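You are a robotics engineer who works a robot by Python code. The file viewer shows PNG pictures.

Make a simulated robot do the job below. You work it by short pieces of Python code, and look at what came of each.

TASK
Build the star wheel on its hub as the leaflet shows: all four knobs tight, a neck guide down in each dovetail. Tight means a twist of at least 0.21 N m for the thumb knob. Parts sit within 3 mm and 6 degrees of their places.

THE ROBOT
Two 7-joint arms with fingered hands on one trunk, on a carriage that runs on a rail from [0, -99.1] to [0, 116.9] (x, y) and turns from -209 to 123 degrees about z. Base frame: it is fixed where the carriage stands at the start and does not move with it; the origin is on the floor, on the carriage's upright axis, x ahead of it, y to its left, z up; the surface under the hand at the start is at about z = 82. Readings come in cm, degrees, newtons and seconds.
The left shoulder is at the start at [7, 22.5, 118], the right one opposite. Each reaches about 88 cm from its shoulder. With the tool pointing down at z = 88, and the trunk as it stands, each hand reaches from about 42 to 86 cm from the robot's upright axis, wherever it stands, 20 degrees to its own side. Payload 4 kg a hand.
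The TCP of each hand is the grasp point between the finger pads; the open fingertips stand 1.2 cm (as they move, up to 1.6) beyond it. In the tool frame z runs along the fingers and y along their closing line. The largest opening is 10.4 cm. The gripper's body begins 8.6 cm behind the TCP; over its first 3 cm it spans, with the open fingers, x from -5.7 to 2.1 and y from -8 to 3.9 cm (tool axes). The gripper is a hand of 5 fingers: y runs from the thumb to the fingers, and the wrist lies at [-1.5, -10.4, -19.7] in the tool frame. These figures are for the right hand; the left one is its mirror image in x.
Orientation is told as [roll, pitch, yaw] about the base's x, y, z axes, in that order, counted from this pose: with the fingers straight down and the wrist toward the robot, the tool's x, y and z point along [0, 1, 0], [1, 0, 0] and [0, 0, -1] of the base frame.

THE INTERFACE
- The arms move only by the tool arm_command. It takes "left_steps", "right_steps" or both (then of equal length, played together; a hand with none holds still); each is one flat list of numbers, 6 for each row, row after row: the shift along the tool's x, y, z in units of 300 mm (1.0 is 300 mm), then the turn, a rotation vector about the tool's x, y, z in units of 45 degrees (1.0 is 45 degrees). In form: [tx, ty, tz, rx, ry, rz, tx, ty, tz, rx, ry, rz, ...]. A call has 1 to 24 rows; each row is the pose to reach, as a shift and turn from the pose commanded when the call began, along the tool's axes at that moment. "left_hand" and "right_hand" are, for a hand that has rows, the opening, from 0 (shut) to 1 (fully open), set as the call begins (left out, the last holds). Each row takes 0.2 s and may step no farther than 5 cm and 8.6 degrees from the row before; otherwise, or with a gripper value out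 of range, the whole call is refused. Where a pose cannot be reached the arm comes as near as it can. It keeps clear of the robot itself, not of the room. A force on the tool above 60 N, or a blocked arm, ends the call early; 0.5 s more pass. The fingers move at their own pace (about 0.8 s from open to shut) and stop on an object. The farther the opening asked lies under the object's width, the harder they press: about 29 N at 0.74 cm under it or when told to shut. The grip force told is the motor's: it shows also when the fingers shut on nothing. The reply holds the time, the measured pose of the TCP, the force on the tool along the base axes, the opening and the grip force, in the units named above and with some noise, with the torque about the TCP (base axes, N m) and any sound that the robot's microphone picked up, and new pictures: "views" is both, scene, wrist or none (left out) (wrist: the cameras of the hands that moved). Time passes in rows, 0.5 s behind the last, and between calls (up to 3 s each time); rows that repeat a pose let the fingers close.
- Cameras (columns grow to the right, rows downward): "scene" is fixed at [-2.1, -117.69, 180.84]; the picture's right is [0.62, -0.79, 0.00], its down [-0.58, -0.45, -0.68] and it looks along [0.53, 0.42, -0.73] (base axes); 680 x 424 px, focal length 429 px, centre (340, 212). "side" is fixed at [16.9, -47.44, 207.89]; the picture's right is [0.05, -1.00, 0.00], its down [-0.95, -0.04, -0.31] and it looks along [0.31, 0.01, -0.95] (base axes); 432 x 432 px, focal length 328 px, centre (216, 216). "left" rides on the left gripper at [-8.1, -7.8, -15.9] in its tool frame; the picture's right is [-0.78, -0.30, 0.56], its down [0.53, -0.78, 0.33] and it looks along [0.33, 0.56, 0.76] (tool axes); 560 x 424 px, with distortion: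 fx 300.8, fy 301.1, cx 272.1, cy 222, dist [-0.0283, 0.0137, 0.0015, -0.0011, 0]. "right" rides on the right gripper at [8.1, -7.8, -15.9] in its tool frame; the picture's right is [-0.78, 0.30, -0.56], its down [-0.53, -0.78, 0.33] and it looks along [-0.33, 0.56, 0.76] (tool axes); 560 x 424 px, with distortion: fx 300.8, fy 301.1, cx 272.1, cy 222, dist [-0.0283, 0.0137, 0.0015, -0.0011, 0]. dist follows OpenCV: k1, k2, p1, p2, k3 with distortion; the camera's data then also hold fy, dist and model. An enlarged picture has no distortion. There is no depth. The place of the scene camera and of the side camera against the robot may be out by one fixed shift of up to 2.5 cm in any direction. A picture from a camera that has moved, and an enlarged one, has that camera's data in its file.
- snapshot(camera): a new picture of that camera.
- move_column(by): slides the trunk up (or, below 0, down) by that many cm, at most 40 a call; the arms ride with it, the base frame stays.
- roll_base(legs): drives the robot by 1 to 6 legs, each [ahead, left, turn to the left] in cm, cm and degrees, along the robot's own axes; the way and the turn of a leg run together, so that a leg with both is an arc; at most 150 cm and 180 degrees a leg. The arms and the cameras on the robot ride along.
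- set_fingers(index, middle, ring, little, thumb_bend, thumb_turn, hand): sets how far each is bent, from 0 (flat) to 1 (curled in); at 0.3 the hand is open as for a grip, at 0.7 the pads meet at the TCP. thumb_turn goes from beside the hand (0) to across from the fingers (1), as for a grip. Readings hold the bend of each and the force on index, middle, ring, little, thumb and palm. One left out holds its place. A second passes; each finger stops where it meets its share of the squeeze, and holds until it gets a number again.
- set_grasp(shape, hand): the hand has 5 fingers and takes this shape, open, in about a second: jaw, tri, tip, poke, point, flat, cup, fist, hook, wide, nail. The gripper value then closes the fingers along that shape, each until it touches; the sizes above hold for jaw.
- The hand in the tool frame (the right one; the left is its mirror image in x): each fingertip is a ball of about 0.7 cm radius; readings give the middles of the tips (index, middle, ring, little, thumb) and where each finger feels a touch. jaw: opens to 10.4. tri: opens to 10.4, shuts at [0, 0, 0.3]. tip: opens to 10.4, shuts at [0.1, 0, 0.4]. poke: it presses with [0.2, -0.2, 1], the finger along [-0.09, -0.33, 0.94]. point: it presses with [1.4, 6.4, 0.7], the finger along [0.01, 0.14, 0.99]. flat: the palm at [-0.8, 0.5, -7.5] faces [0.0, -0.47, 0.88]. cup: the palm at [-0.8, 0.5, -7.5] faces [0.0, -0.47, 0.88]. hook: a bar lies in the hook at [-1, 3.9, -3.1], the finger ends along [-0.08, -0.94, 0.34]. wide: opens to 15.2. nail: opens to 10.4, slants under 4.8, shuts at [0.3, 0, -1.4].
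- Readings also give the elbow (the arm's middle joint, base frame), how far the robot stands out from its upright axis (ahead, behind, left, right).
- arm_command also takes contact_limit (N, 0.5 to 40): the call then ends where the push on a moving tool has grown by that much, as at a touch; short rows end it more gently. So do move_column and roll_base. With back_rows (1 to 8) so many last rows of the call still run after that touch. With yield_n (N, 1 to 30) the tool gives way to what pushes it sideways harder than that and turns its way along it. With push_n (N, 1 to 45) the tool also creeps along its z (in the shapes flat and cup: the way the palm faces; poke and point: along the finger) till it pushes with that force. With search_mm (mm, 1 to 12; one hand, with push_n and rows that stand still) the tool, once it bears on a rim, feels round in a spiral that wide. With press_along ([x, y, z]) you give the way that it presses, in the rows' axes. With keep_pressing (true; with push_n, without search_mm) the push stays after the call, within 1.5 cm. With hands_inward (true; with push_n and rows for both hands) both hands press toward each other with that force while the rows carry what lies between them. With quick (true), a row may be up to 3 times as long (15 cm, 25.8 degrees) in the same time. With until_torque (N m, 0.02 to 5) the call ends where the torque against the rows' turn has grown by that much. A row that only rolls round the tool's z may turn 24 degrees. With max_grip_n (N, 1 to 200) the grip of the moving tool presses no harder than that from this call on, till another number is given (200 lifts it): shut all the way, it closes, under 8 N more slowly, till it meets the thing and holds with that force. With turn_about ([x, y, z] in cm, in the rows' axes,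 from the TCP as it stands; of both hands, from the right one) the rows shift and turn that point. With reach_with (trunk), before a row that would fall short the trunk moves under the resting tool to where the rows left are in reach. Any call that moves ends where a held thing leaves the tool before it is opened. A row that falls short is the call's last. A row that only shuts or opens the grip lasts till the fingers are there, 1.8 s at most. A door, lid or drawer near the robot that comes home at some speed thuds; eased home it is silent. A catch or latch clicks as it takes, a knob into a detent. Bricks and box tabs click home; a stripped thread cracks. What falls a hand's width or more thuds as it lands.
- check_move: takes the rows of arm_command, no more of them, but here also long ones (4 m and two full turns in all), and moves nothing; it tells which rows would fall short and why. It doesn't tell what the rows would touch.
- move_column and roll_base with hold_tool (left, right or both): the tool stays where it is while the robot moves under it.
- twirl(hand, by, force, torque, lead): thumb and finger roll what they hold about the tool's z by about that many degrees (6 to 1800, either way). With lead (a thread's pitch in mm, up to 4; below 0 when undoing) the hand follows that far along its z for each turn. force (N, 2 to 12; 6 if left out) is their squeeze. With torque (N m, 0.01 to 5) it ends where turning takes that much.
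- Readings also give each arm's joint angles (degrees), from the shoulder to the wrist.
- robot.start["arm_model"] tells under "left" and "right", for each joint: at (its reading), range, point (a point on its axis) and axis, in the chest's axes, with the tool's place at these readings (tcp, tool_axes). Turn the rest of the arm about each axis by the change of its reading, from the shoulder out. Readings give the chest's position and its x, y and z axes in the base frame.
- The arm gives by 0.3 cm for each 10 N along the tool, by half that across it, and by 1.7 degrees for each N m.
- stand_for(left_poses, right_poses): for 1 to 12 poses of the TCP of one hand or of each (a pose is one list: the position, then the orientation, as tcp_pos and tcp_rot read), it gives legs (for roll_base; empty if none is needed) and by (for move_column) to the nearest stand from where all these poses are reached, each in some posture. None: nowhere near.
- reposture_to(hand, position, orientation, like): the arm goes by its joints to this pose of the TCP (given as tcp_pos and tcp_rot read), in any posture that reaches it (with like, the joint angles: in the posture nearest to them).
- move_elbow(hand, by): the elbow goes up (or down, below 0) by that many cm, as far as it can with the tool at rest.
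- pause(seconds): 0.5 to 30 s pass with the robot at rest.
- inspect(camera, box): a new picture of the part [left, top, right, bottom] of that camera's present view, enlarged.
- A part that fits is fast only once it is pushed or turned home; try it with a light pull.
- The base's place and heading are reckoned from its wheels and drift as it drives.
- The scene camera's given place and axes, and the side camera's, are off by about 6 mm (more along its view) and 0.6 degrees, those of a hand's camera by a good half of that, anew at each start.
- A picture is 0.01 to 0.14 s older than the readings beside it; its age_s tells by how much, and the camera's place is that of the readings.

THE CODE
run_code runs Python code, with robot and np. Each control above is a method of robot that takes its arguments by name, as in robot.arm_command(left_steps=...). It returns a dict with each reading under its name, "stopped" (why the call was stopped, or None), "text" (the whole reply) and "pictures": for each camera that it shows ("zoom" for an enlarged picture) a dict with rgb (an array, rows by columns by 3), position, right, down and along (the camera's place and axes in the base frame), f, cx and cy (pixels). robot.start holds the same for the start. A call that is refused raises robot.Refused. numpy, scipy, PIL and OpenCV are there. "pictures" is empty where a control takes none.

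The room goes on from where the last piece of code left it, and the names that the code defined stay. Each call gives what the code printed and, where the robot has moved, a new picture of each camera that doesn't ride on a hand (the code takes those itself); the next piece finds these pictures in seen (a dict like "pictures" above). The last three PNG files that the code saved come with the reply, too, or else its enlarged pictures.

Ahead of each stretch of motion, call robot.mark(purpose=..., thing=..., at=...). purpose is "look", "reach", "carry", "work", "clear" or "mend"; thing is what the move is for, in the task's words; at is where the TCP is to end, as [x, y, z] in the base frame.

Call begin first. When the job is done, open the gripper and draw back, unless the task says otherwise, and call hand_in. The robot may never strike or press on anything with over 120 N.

Request:
begin()

```text
The code runs in /workdir/runs/start0.
time: 0.0
left_tcp_pos: [62.44, -0.41, 120.55]
left_tcp_rot: [0.0, 0.0, -0.1]
left_contact_force: [-0.4, -1.3, 0.1]
left_torque: [-0.02, 0.0, 0.02]
left_gripper_width: 10.36
left_gripper_force: 0.1
left_shape: jaw
left_bend: [0.3, 0.3, 0.3, 0.3, 0.3, 0.97]
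left_finger forces: [0.1, 0.1, 0.0, 0.0, 0.0, 0.0]
left_fingertips: [[-0.55, 5.77, 0.31], [1.13, 5.83, 0.42], [2.78, 5.99, -0.07], [4.3, 5.69, -1.88], [0.0, -5.92, 0.2]]
left_joint angles: [85.4, -2.4, -37.3, 75.5, 28.5, -115.2, 41.3]
left_elbow: [40.92, 19.79, 116.84]
right_tcp_pos: [37.97, -49.57, 114.6]
right_tcp_rot: [0.0, -0.1, 0.0]
right_contact_force: [-0.5, 1.1, -0.4]
right_torque: [0.02, 0.02, 0.01]
right_gripper_width: 10.38
right_gripper_force: 0.0
right_shape: jaw
right_bend: [0.3, 0.3, 0.3, 0.3, 0.3, 0.97]
right_finger forces: [0.0, 0.1, 0.0, 0.0, 0.0, 0.1]
right_fingertips: [[0.59, 5.85, 0.27], [-1.19, 5.87, 0.39], [-2.81, 5.89, -0.01], [-4.26, 5.78, -1.9], [0.01, -5.82, 0.17]]
right_joint angles: [4.3, 71.0, 46.8, 115.1, 80.4, -107.9, 11.3]
right_elbow: [8.98, -55.09, 108.57]
trunk travel left (down, up): [-67.5, 26.5]
robot x, y, heading: [0.28, 0.06, -0.1]
stands out: [70.1, 22.8, 138.9, 121.1]
chest position: [-0.07, 0.1, 118.0]
chest axes: [[1.0, 0.0, 0.0], [0.0, 1.0, 0.0], [0.0, 0.0, 1.0]]
at 0 s; pictures: scene, side
```

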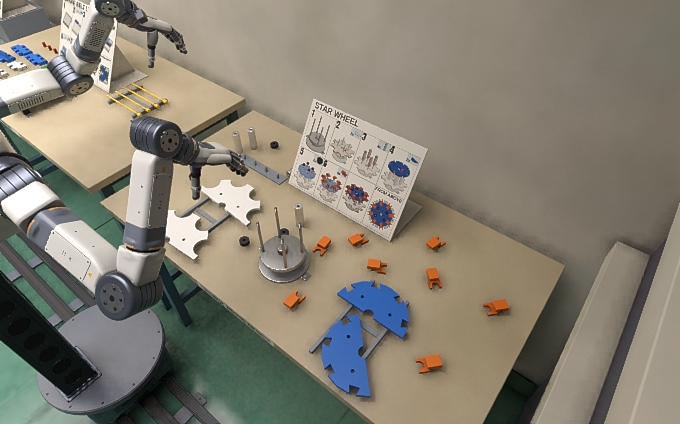

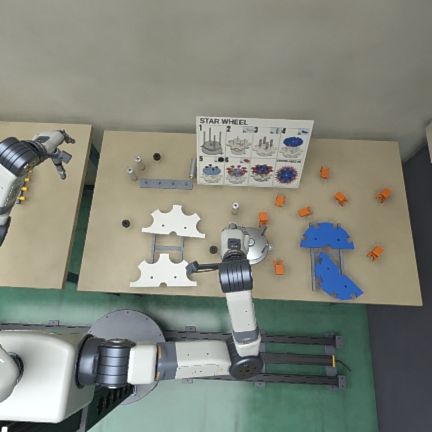

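```python
from PIL import Image
import os
def save(p, name, scale=1):
    im=Image.fromarray(p['rgb'] if isinstance(p,dict) else p)
    if scale!=1: im=im.resize((int(im.width*scale),int(im.height*scale)),Image.LANCZOS)
    im.save(name)
r=robot.inspect(camera='scene',box=[280,92,440,245])
print(r['text']); print({k:(v if k!='rgb' else v.shape) for k,v in r['pictures']['zoom'].items()})
save(r['pictures']['zoom'],'a.png')
r=robot.inspect(camera='side',box=[190,110,320,195])
print({k:(v if k!='rgb' else v.shape) for k,v in r['pictures']['zoom'].items()})
save(r['pictures']['zoom'],'b.png')
print(robot.start.keys())
print(robot.start['arm_model'])
```

```text
2.77 times; it has an f, cx and cy of its own
{'position': array([  -2.1 , -117.69,  180.84]), 'right': array([ 0.6171, -0.7869,  0.    ]), 'down': array([-0.5777, -0.453 , -0.679 ]), 'along': array([ 0.5343,  0.419 , -0.7341]), 'f': 1189.5, 'cx': 284.6, 'cy': 332.5, 'age_s': 0.095, 'rgb': (424, 680, 3)}
{'position': array([ 16.9 , -47.44, 207.89]), 'right': array([ 0.0457, -0.999 ,  0.    ]), 'down': array([-0.949 , -0.0435, -0.3122]), 'along': array([ 0.3119,  0.0143, -0.95  ]), 'f': 1090.3, 'cx': 86.4, 'cy': 427.0, 'age_s': 0.097, 'rgb': (432, 432, 3)}
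dict_keys(['stopped', 'text', 'time', 'left_tcp_pos', 'left_tcp_rot', 'left_contact_force', 'left_torque', 'left_gripper_width', 'left_gripper_force', 'left_shape', 'left_bend', 'left_finger forces', 'left_fingertips', 'left_joint angles', 'left_elbow', 'right_tcp_pos', 'right_tcp_rot', 'right_contact_force', 'right_torque', 'right_gripper_width', 'right_gripper_force', 'right_shape', 'right_bend', 'right_finger forces', 'right_fingertips', 'right_joint angles', 'right_elbow', 'trunk travel left (down, up)', 'robot x, y, heading', 'stands out', 'chest position', 'chest axes', 'pictures', 'arm_model'])
{'left': {'at': [85.36, -2.36, -37.35, 75.5, 28.48, -115.17, 41.28], 'range': [[-66.0, 170.0], [-23.0, 147.0], [-147.0, 147.0], [2.0, 144.0], [-164.0, 164.0], [-115.0, 115.0], [-172.0, 172.0]], 'point': [[7.0, 15.5, 0.0], [7.0, 22.5, 0.0], [17.15, 22.08, -0.82], [40.94, 19.89, -1.16], [45.79, 14.0, 5.95], [52.05, 1.0, 22.25], [55.36, 1.0, 17.85]], 'axis': [[0.0, -1.0, 0.0], [0.0809, 0.0, 0.9967], [-0.9959, 0.0411, 0.0808], [-0.0817, -0.7943, -0.602], [-0.2876, 0.5971, -0.7488], [-0.5268, -0.7516, -0.397], [-0.6016, -0.0002, 0.7988]], 'slides': [False, False, False, False, False, False, False], 'tcp': [62.49, -0.49, 2.52], 'tool_axes': [[-0.0002, 1.0, 0.0001], [1.0, 0.0002, -0.0003], [-0.0003, 0.0001, -1.0]]}, 'right': {'at': [4.32, 71.01, 46.84, 115.1, 80.42, -107.9, 11.29], 'range': [[-66.0, 170.0], [-23.0, 147.0], [-147.0, 147.0], [2.0, 144.0], [-164.0, 164.0], [-115.0, 115.0], [-172.0, 172.0]], 'point': [[7.0, -15.5, 0.0], [7.0, -22.5, 0.0], [7.25, -32.15, -3.31], [9.09, -55.13, -9.55], [15.41, -55.13, -1.25], [27.6, -51.08, 16.31], [30.91, -51.08, 11.92]], 'axis': [[0.0, -1.0, 0.0], [-0.9972, 0.0, -0.0753], [0.0245, -0.9456, -0.3245], [-0.776, -0.2226, 0.5901], [0.5603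, 0.1861, 0.8071], [0.1563, -0.9807, 0.1177], [0.6018, 0.0001, -0.7986]], 'slides': [False, False, False, False, False, False, False], 'tcp': [38.04, -49.58, -3.41], 'tool_axes': [[0.0, 1.0, 0.0001], [1.0, 0.0, 0.0], [0.0, 0.0001, -1.0]]}}
at 0 s; pictures: a.png, b.png
```

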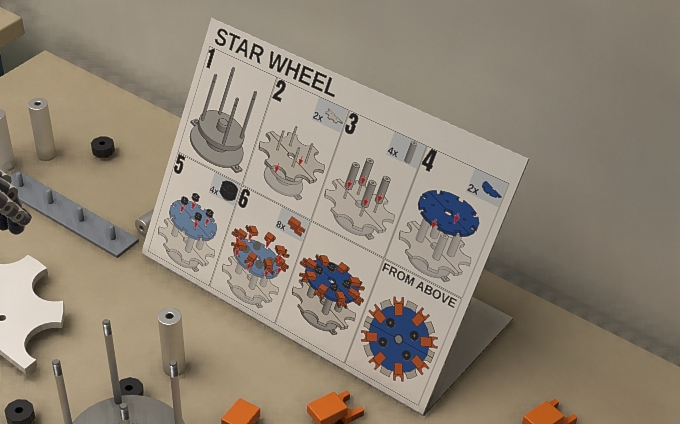

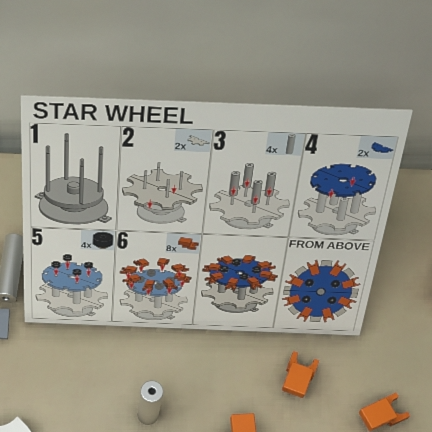

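```python
def Z(cam,box,name=None,scale=1):
    r=robot.inspect(camera=cam,box=[int(b) for b in box]); p=r['pictures']['zoom']
    if name: save(p,name,scale)
    return p
Z('side',[192,120,260,188],'a.png',2)
Z('side',[245,120,313,188],'b.png',2)
Z('scene',[330,160,430,235],'c.png',1.6)
```

```text
at 0 s; pictures: a.png, b.png, c.png
```

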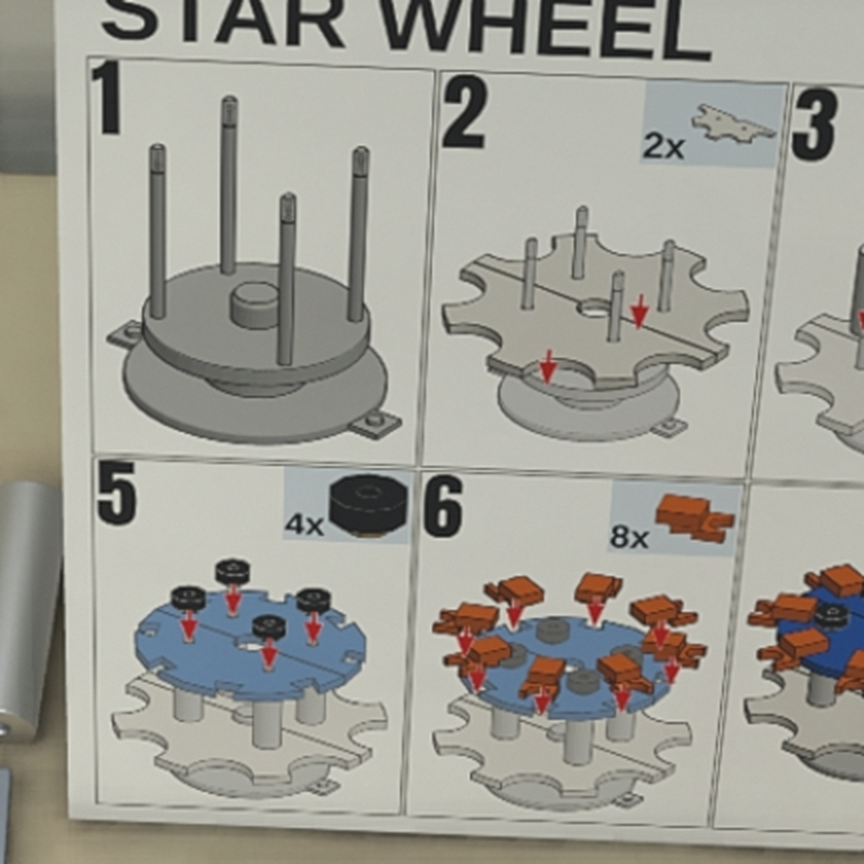

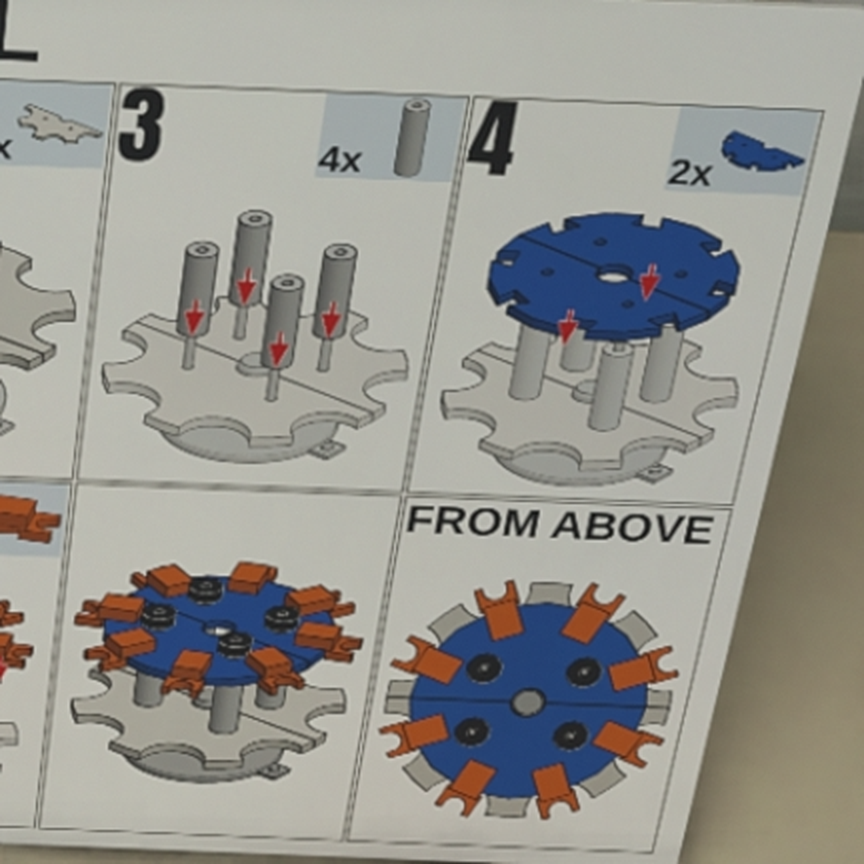

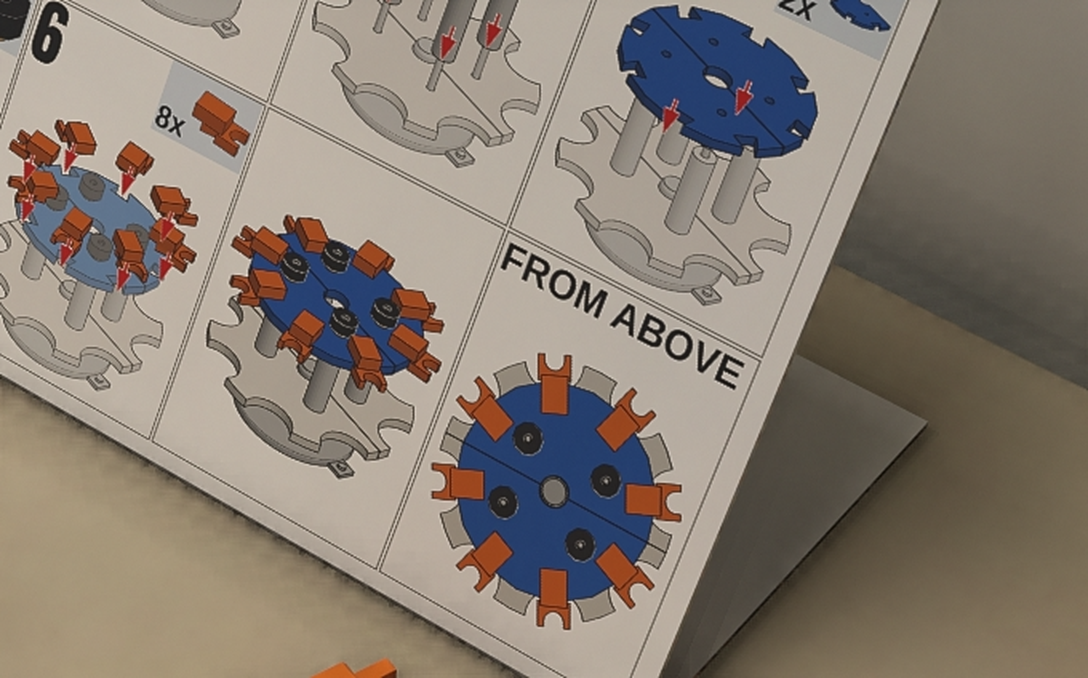

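```python
Z('scene',[150,115,330,290],'a.png',1.8)
Z('scene',[280,225,520,405],'b.png',1.8)
Z('scene',[235,195,335,295],'c.png',1.8)
```

```text
at 0 s; pictures: a.png, b.png, c.png
```

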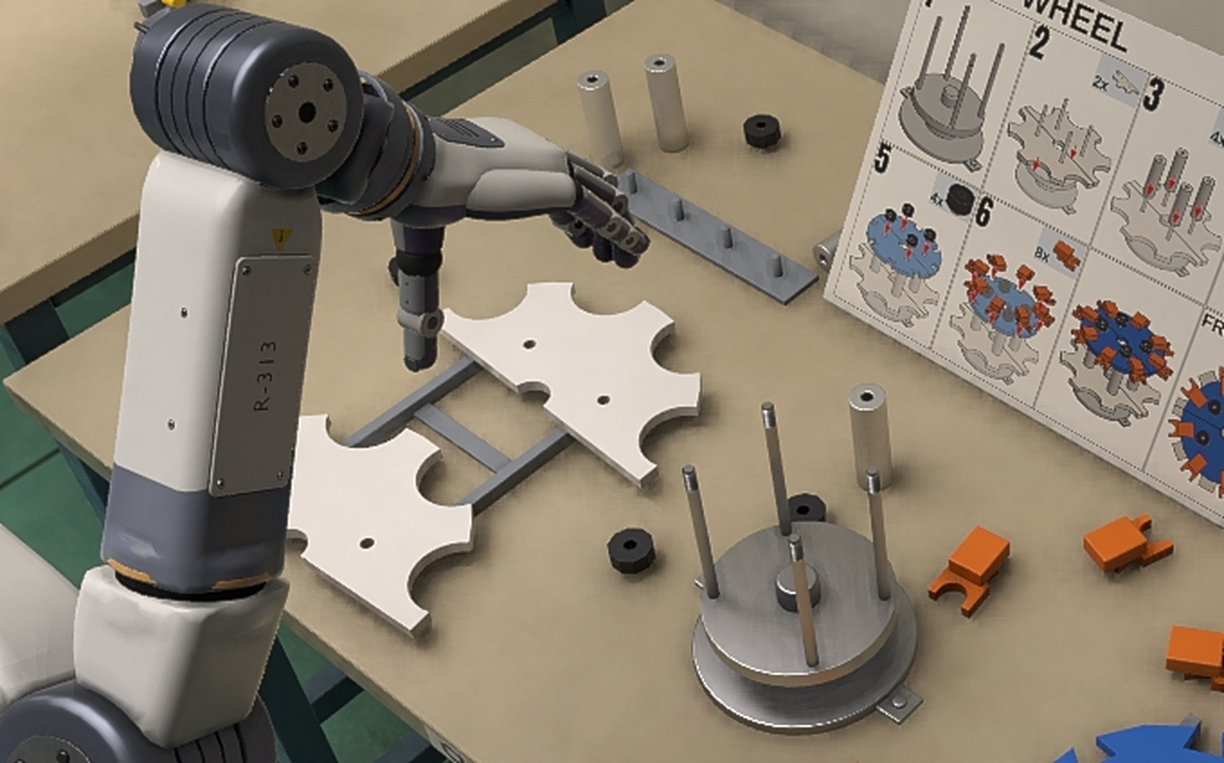

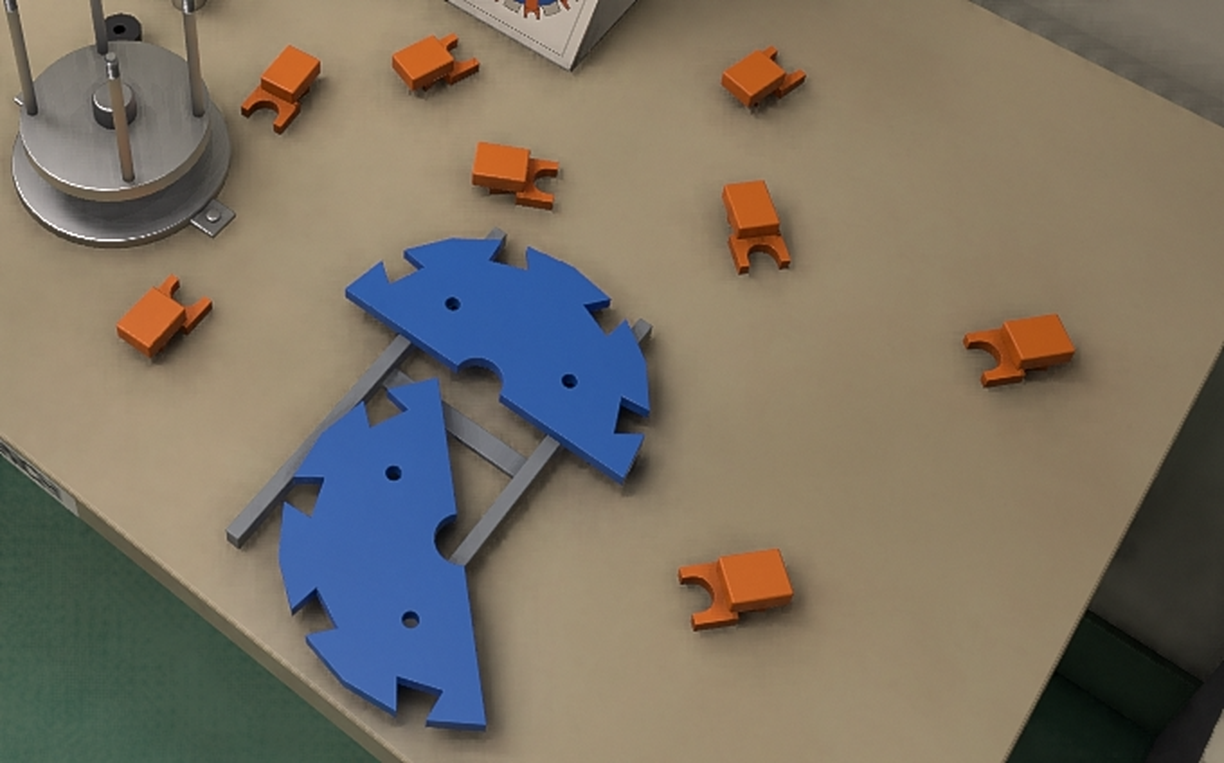

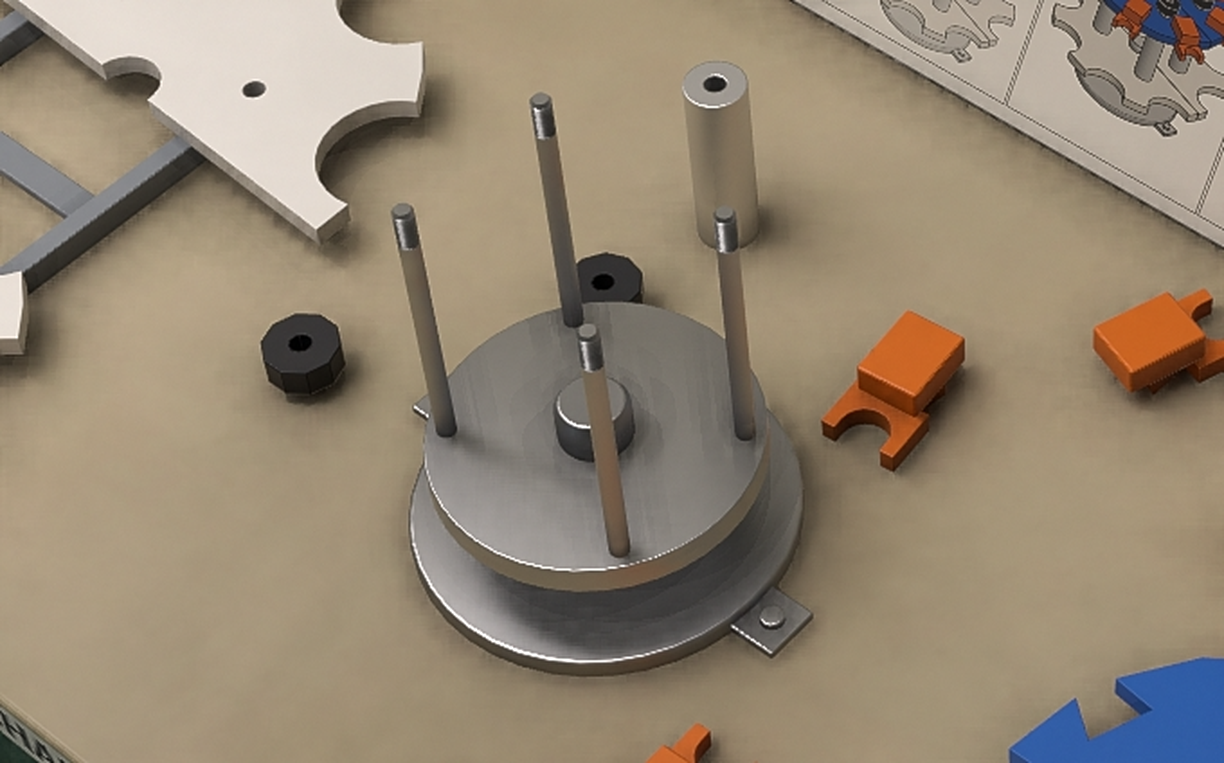

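```python
Z('side',[105,140,255,295],'a.png',2.2)
Z('side',[250,155,405,310],'b.png',2.2)
Z('side',[195,195,295,295],'c.png',2)
```

```text
at 0 s; pictures: a.png, b.png, c.png
```

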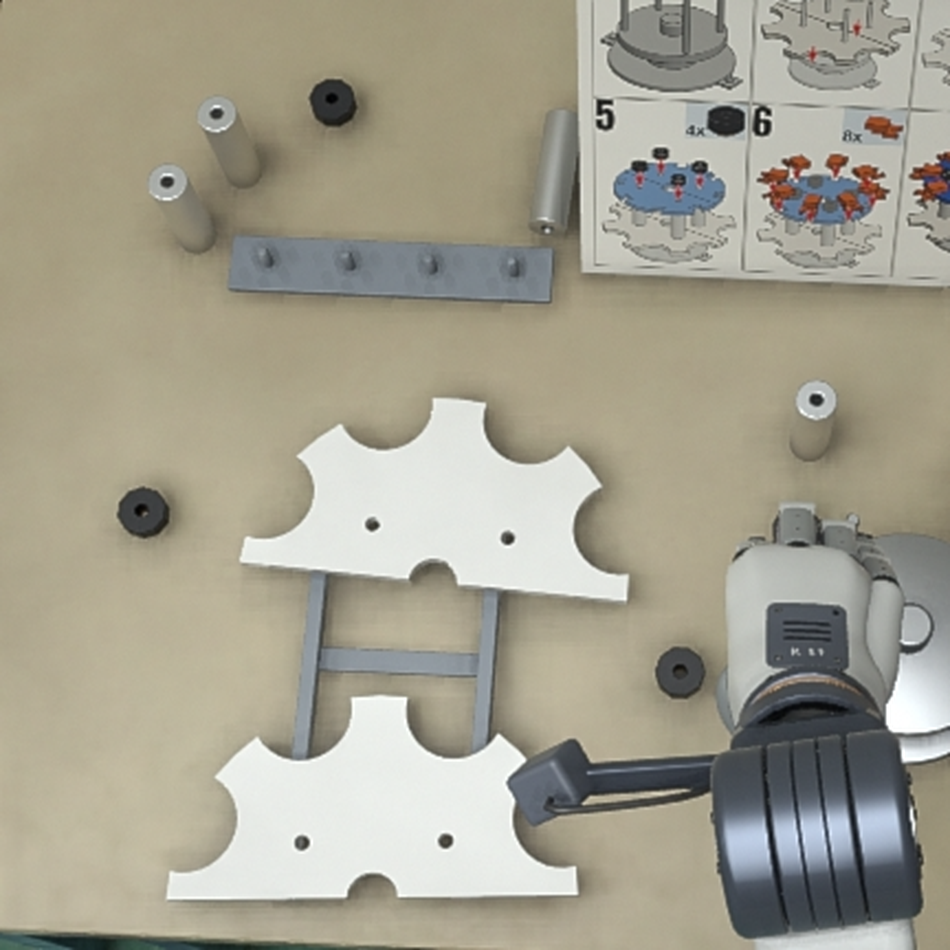

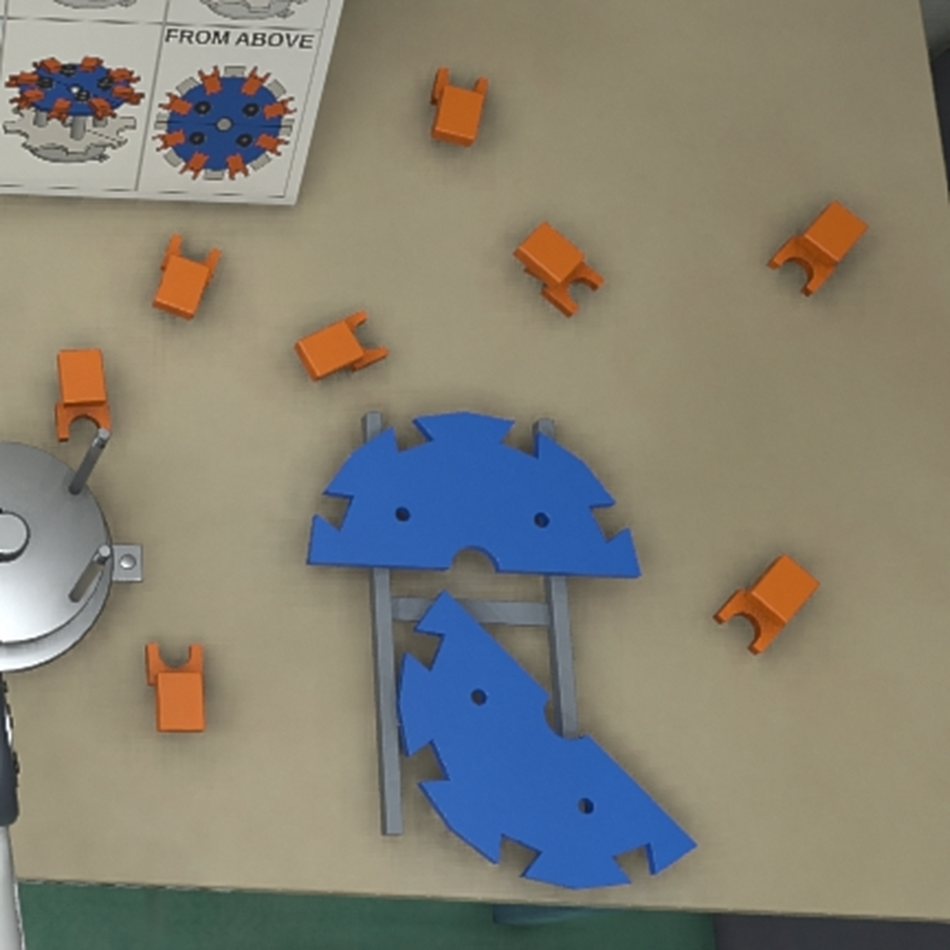

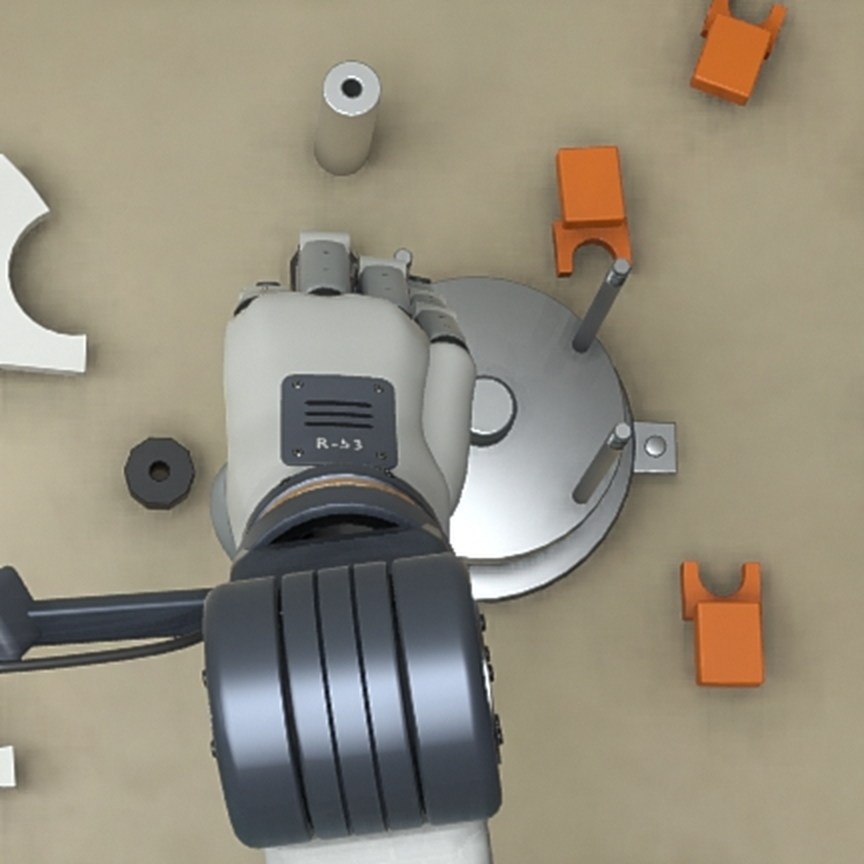

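```python
r=robot.snapshot(camera='right'); print(r.keys()); p=list(r['pictures'].values())[0]; print({k:(v if k!='rgb' else v.shape) for k,v in p.items()}); save(p,'a.png',2); R0=p
r=robot.snapshot(camera='left'); p=list(r['pictures'].values())[0]; print({k:(v if k!='rgb' else v.shape) for k,v in p.items()}); save(p,'b.png',2); L0=p
Z('side',[170,145,220,195],'c.png',2)
```

```text
dict_keys(['stopped', 'text', 'taken', 'pictures'])
{'position': array([ 30.24, -41.37, 130.53]), 'right': array([ 0.2957, -0.7771,  0.5555]), 'down': array([-0.7774, -0.5338, -0.3326]), 'along': array([ 0.555 , -0.3335, -0.7621]), 'f': 300.8, 'cx': 272.1, 'cy': 222.0, 'fy': 301.1, 'dist': array([-0.0283,  0.0137,  0.0015, -0.0011,  0.    ]), 'model': 'radial', 'age_s': 0.022, 'rgb': (424, 560, 3)}
{'position': array([ 54.67,  -8.69, 136.31]), 'right': array([-0.2971, -0.7754, -0.5572]), 'down': array([-0.777 ,  0.5355, -0.3309]), 'along': array([ 0.555 ,  0.3346, -0.7616]), 'f': 300.8, 'cx': 272.1, 'cy': 222.0, 'fy': 301.1, 'dist': array([-0.0283,  0.0137,  0.0015, -0.0011,  0.    ]), 'model': 'radial', 'age_s': 0.027, 'rgb': (424, 560, 3)}
at 0 s; pictures: a.png, b.png, c.png
```

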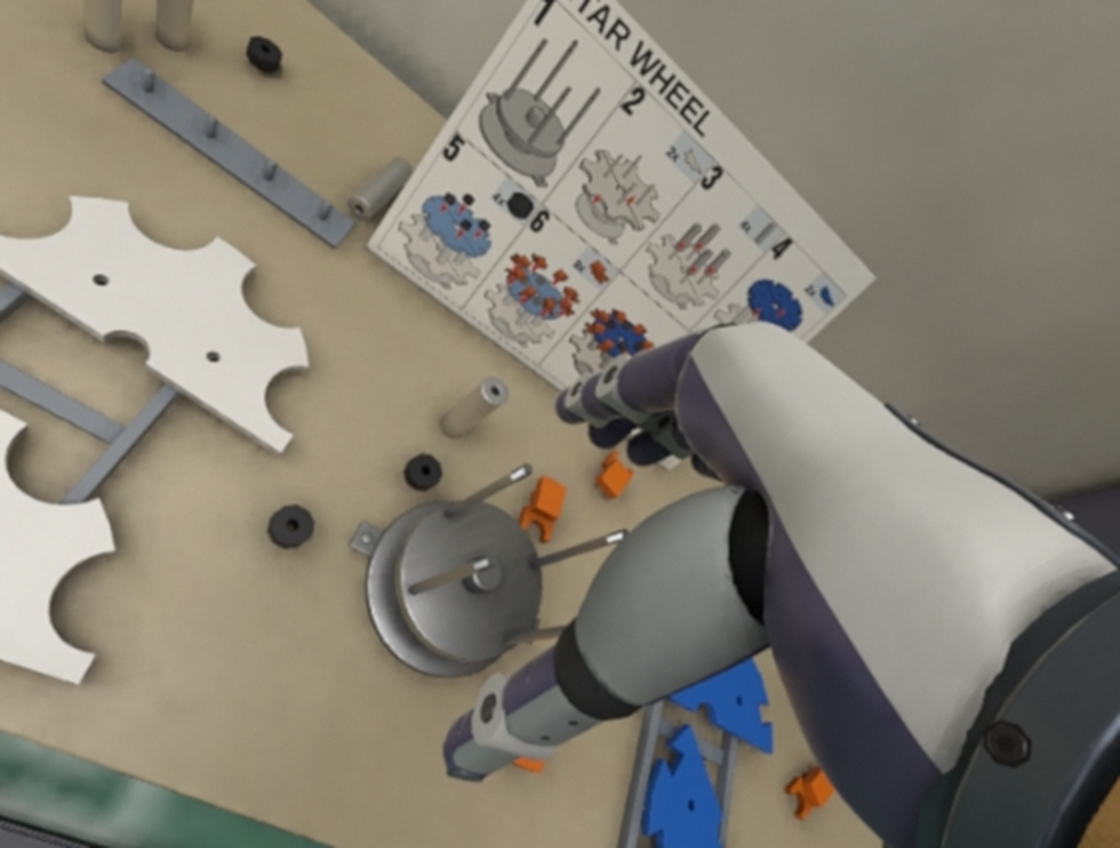

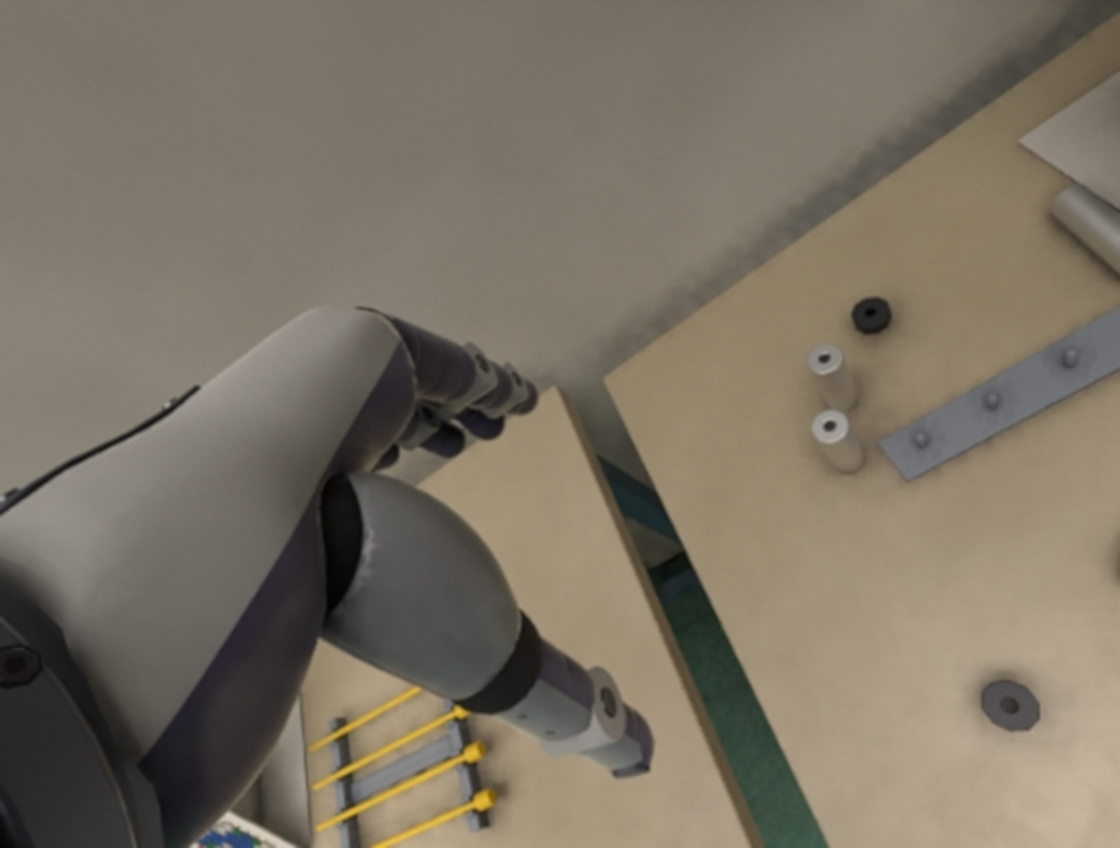

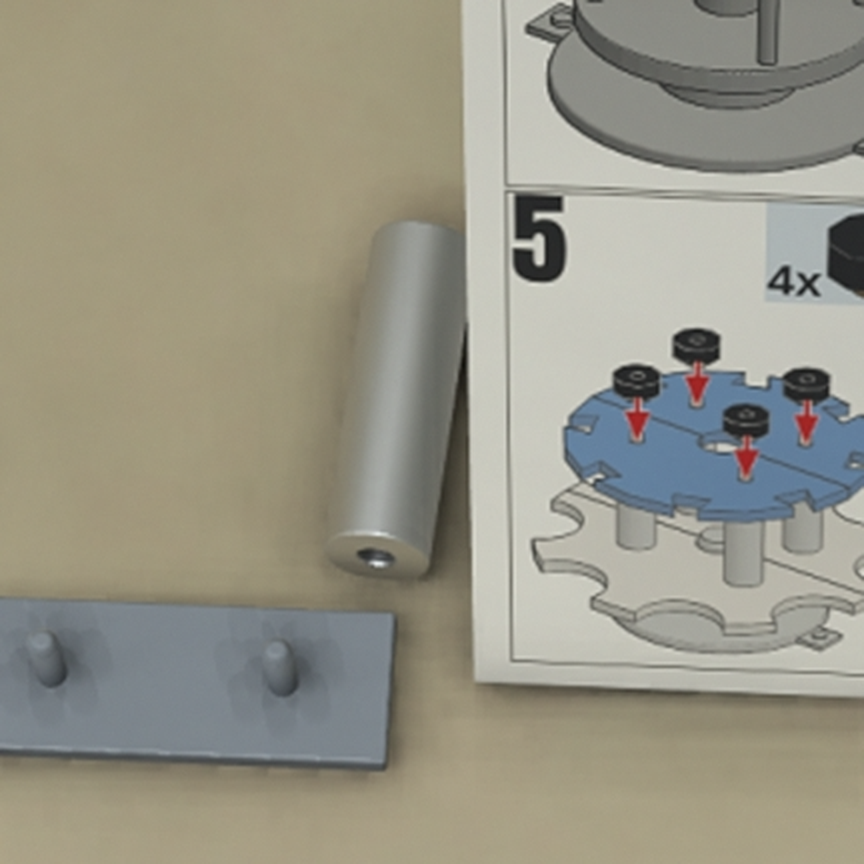

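```python
import cv2, pickle, time
from scipy.spatial.transform import Rotation as Rot
from scipy.optimize import least_squares
np.set_printoptions(precision=3,suppress=True,linewidth=160)
CAM={'scene':(680,424,429.,340,212),'side':(432,432,328.,216,216),'left':(560,424,300.8,272.1,222),'right':(560,424,300.8,272.1,222)}
def mosaic(cam,box,s=5):
    W,H,f,cx,cy=CAM[cam]
    x0,y0,x1,y1=box
    tw,th=int(W/s),int(H/s)
    ow,oh=int((x1-x0)*s),int((y1-y0)*s)
    F=f*s; CX=(cx-x0)*s; CY=(cy-y0)*s
    acc=np.zeros((oh,ow,3),np.float32); wt=np.zeros((oh,ow),np.float32)
    nx=max(1,int(np.ceil((x1-x0-8)/(tw-8)))); ny=max(1,int(np.ceil((y1-y0-8)/(th-8))))
    xs=np.linspace(x0,x1-tw,nx) if nx>1 else [(x0+x1-tw)/2]
    ys=np.linspace(y0,y1-th,ny) if ny>1 else [(y0+y1-th)/2]
    ps=[]
    for yy in ys:
        for xx in xs:
            xx=int(round(min(max(xx,0),W-tw))); yy=int(round(min(max(yy,0),H-th)))
            p=Z(cam,[xx,yy,xx+tw,yy+th]); ps.append(p)
            k=F/p['f']
            M=np.array([[k,0,CX-k*p['cx']+0.5*k-0.5],[0,k,CY-k*p['cy']+0.5*k-0.5]])
            h,w=p['rgb'].shape[:2]
            m=np.minimum(np.minimum(np.arange(w)+1,w-np.arange(w))[None,:],np.minimum(np.arange(h)+1,h-np.arange(h))[:,None]).astype(np.float32)
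            mm=cv2.warpAffine(m,M,(ow,oh)); im=cv2.warpAffine(p['rgb'].astype(np.float32),M,(ow,oh),flags=cv2.INTER_CUBIC,borderMode=cv2.BORDER_REPLICATE)
            acc+=im*mm[...,None]; wt+=mm
    out={k:np.mean([q[k] for q in ps],0) for k in ('position','right','down','along')}
    out.update(f=F,cx=CX,cy=CY,rgb=np.clip(acc/np.maximum(wt,1e-6)[...,None],0,255).astype(np.uint8),cam=cam)
    out['tiles']=[{k:v for k,v in q.items() if k!='rgb'} for q in ps]
    return out
t=time.time()
MS0=mosaic('side',[100,120,410,310],6); print(time.time()-t)
MC0=mosaic('scene',[150,105,520,405],6); print(time.time()-t)
MR0=mosaic('right',[0,0,430,424],4); print(time.time()-t)
ML0=mosaic('left',[280,40,560,400],4); print(time.time()-t)
for t_ in MR0['tiles'][:3]: print(t_)
save(MS0,'a.png');save(MR0,'b.png');save(ML0,'c.png')
```

```text
15.193885803222656
42.147876024246216
65.83998823165894
76.33153986930847
{'position': array([ 30.24, -41.37, 130.53]), 'right': array([ 0.296, -0.777,  0.555]), 'down': array([-0.777, -0.534, -0.333]), 'along': array([ 0.555, -0.334, -0.762]), 'f': 1162.4, 'cx': 1069.5, 'cy': 872.2, 'age_s': 0.022}
{'position': array([ 30.24, -41.37, 130.53]), 'right': array([ 0.296, -0.777,  0.555]), 'down': array([-0.777, -0.534, -0.333]), 'along': array([ 0.555, -0.334, -0.762]), 'f': 1157.8, 'cx': 689.2, 'cy': 868.5, 'age_s': 0.022}
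{'position': array([ 30.24, -41.37, 130.53]), 'right': array([ 0.296, -0.777,  0.555]), 'down': array([-0.777, -0.534, -0.333]), 'along': array([ 0.555, -0.334, -0.762]), 'f': 1160.6, 'cx': 314.7, 'cy': 869.5, 'age_s': 0.022}
at 0 s; pictures: a.png, b.png, c.png
```

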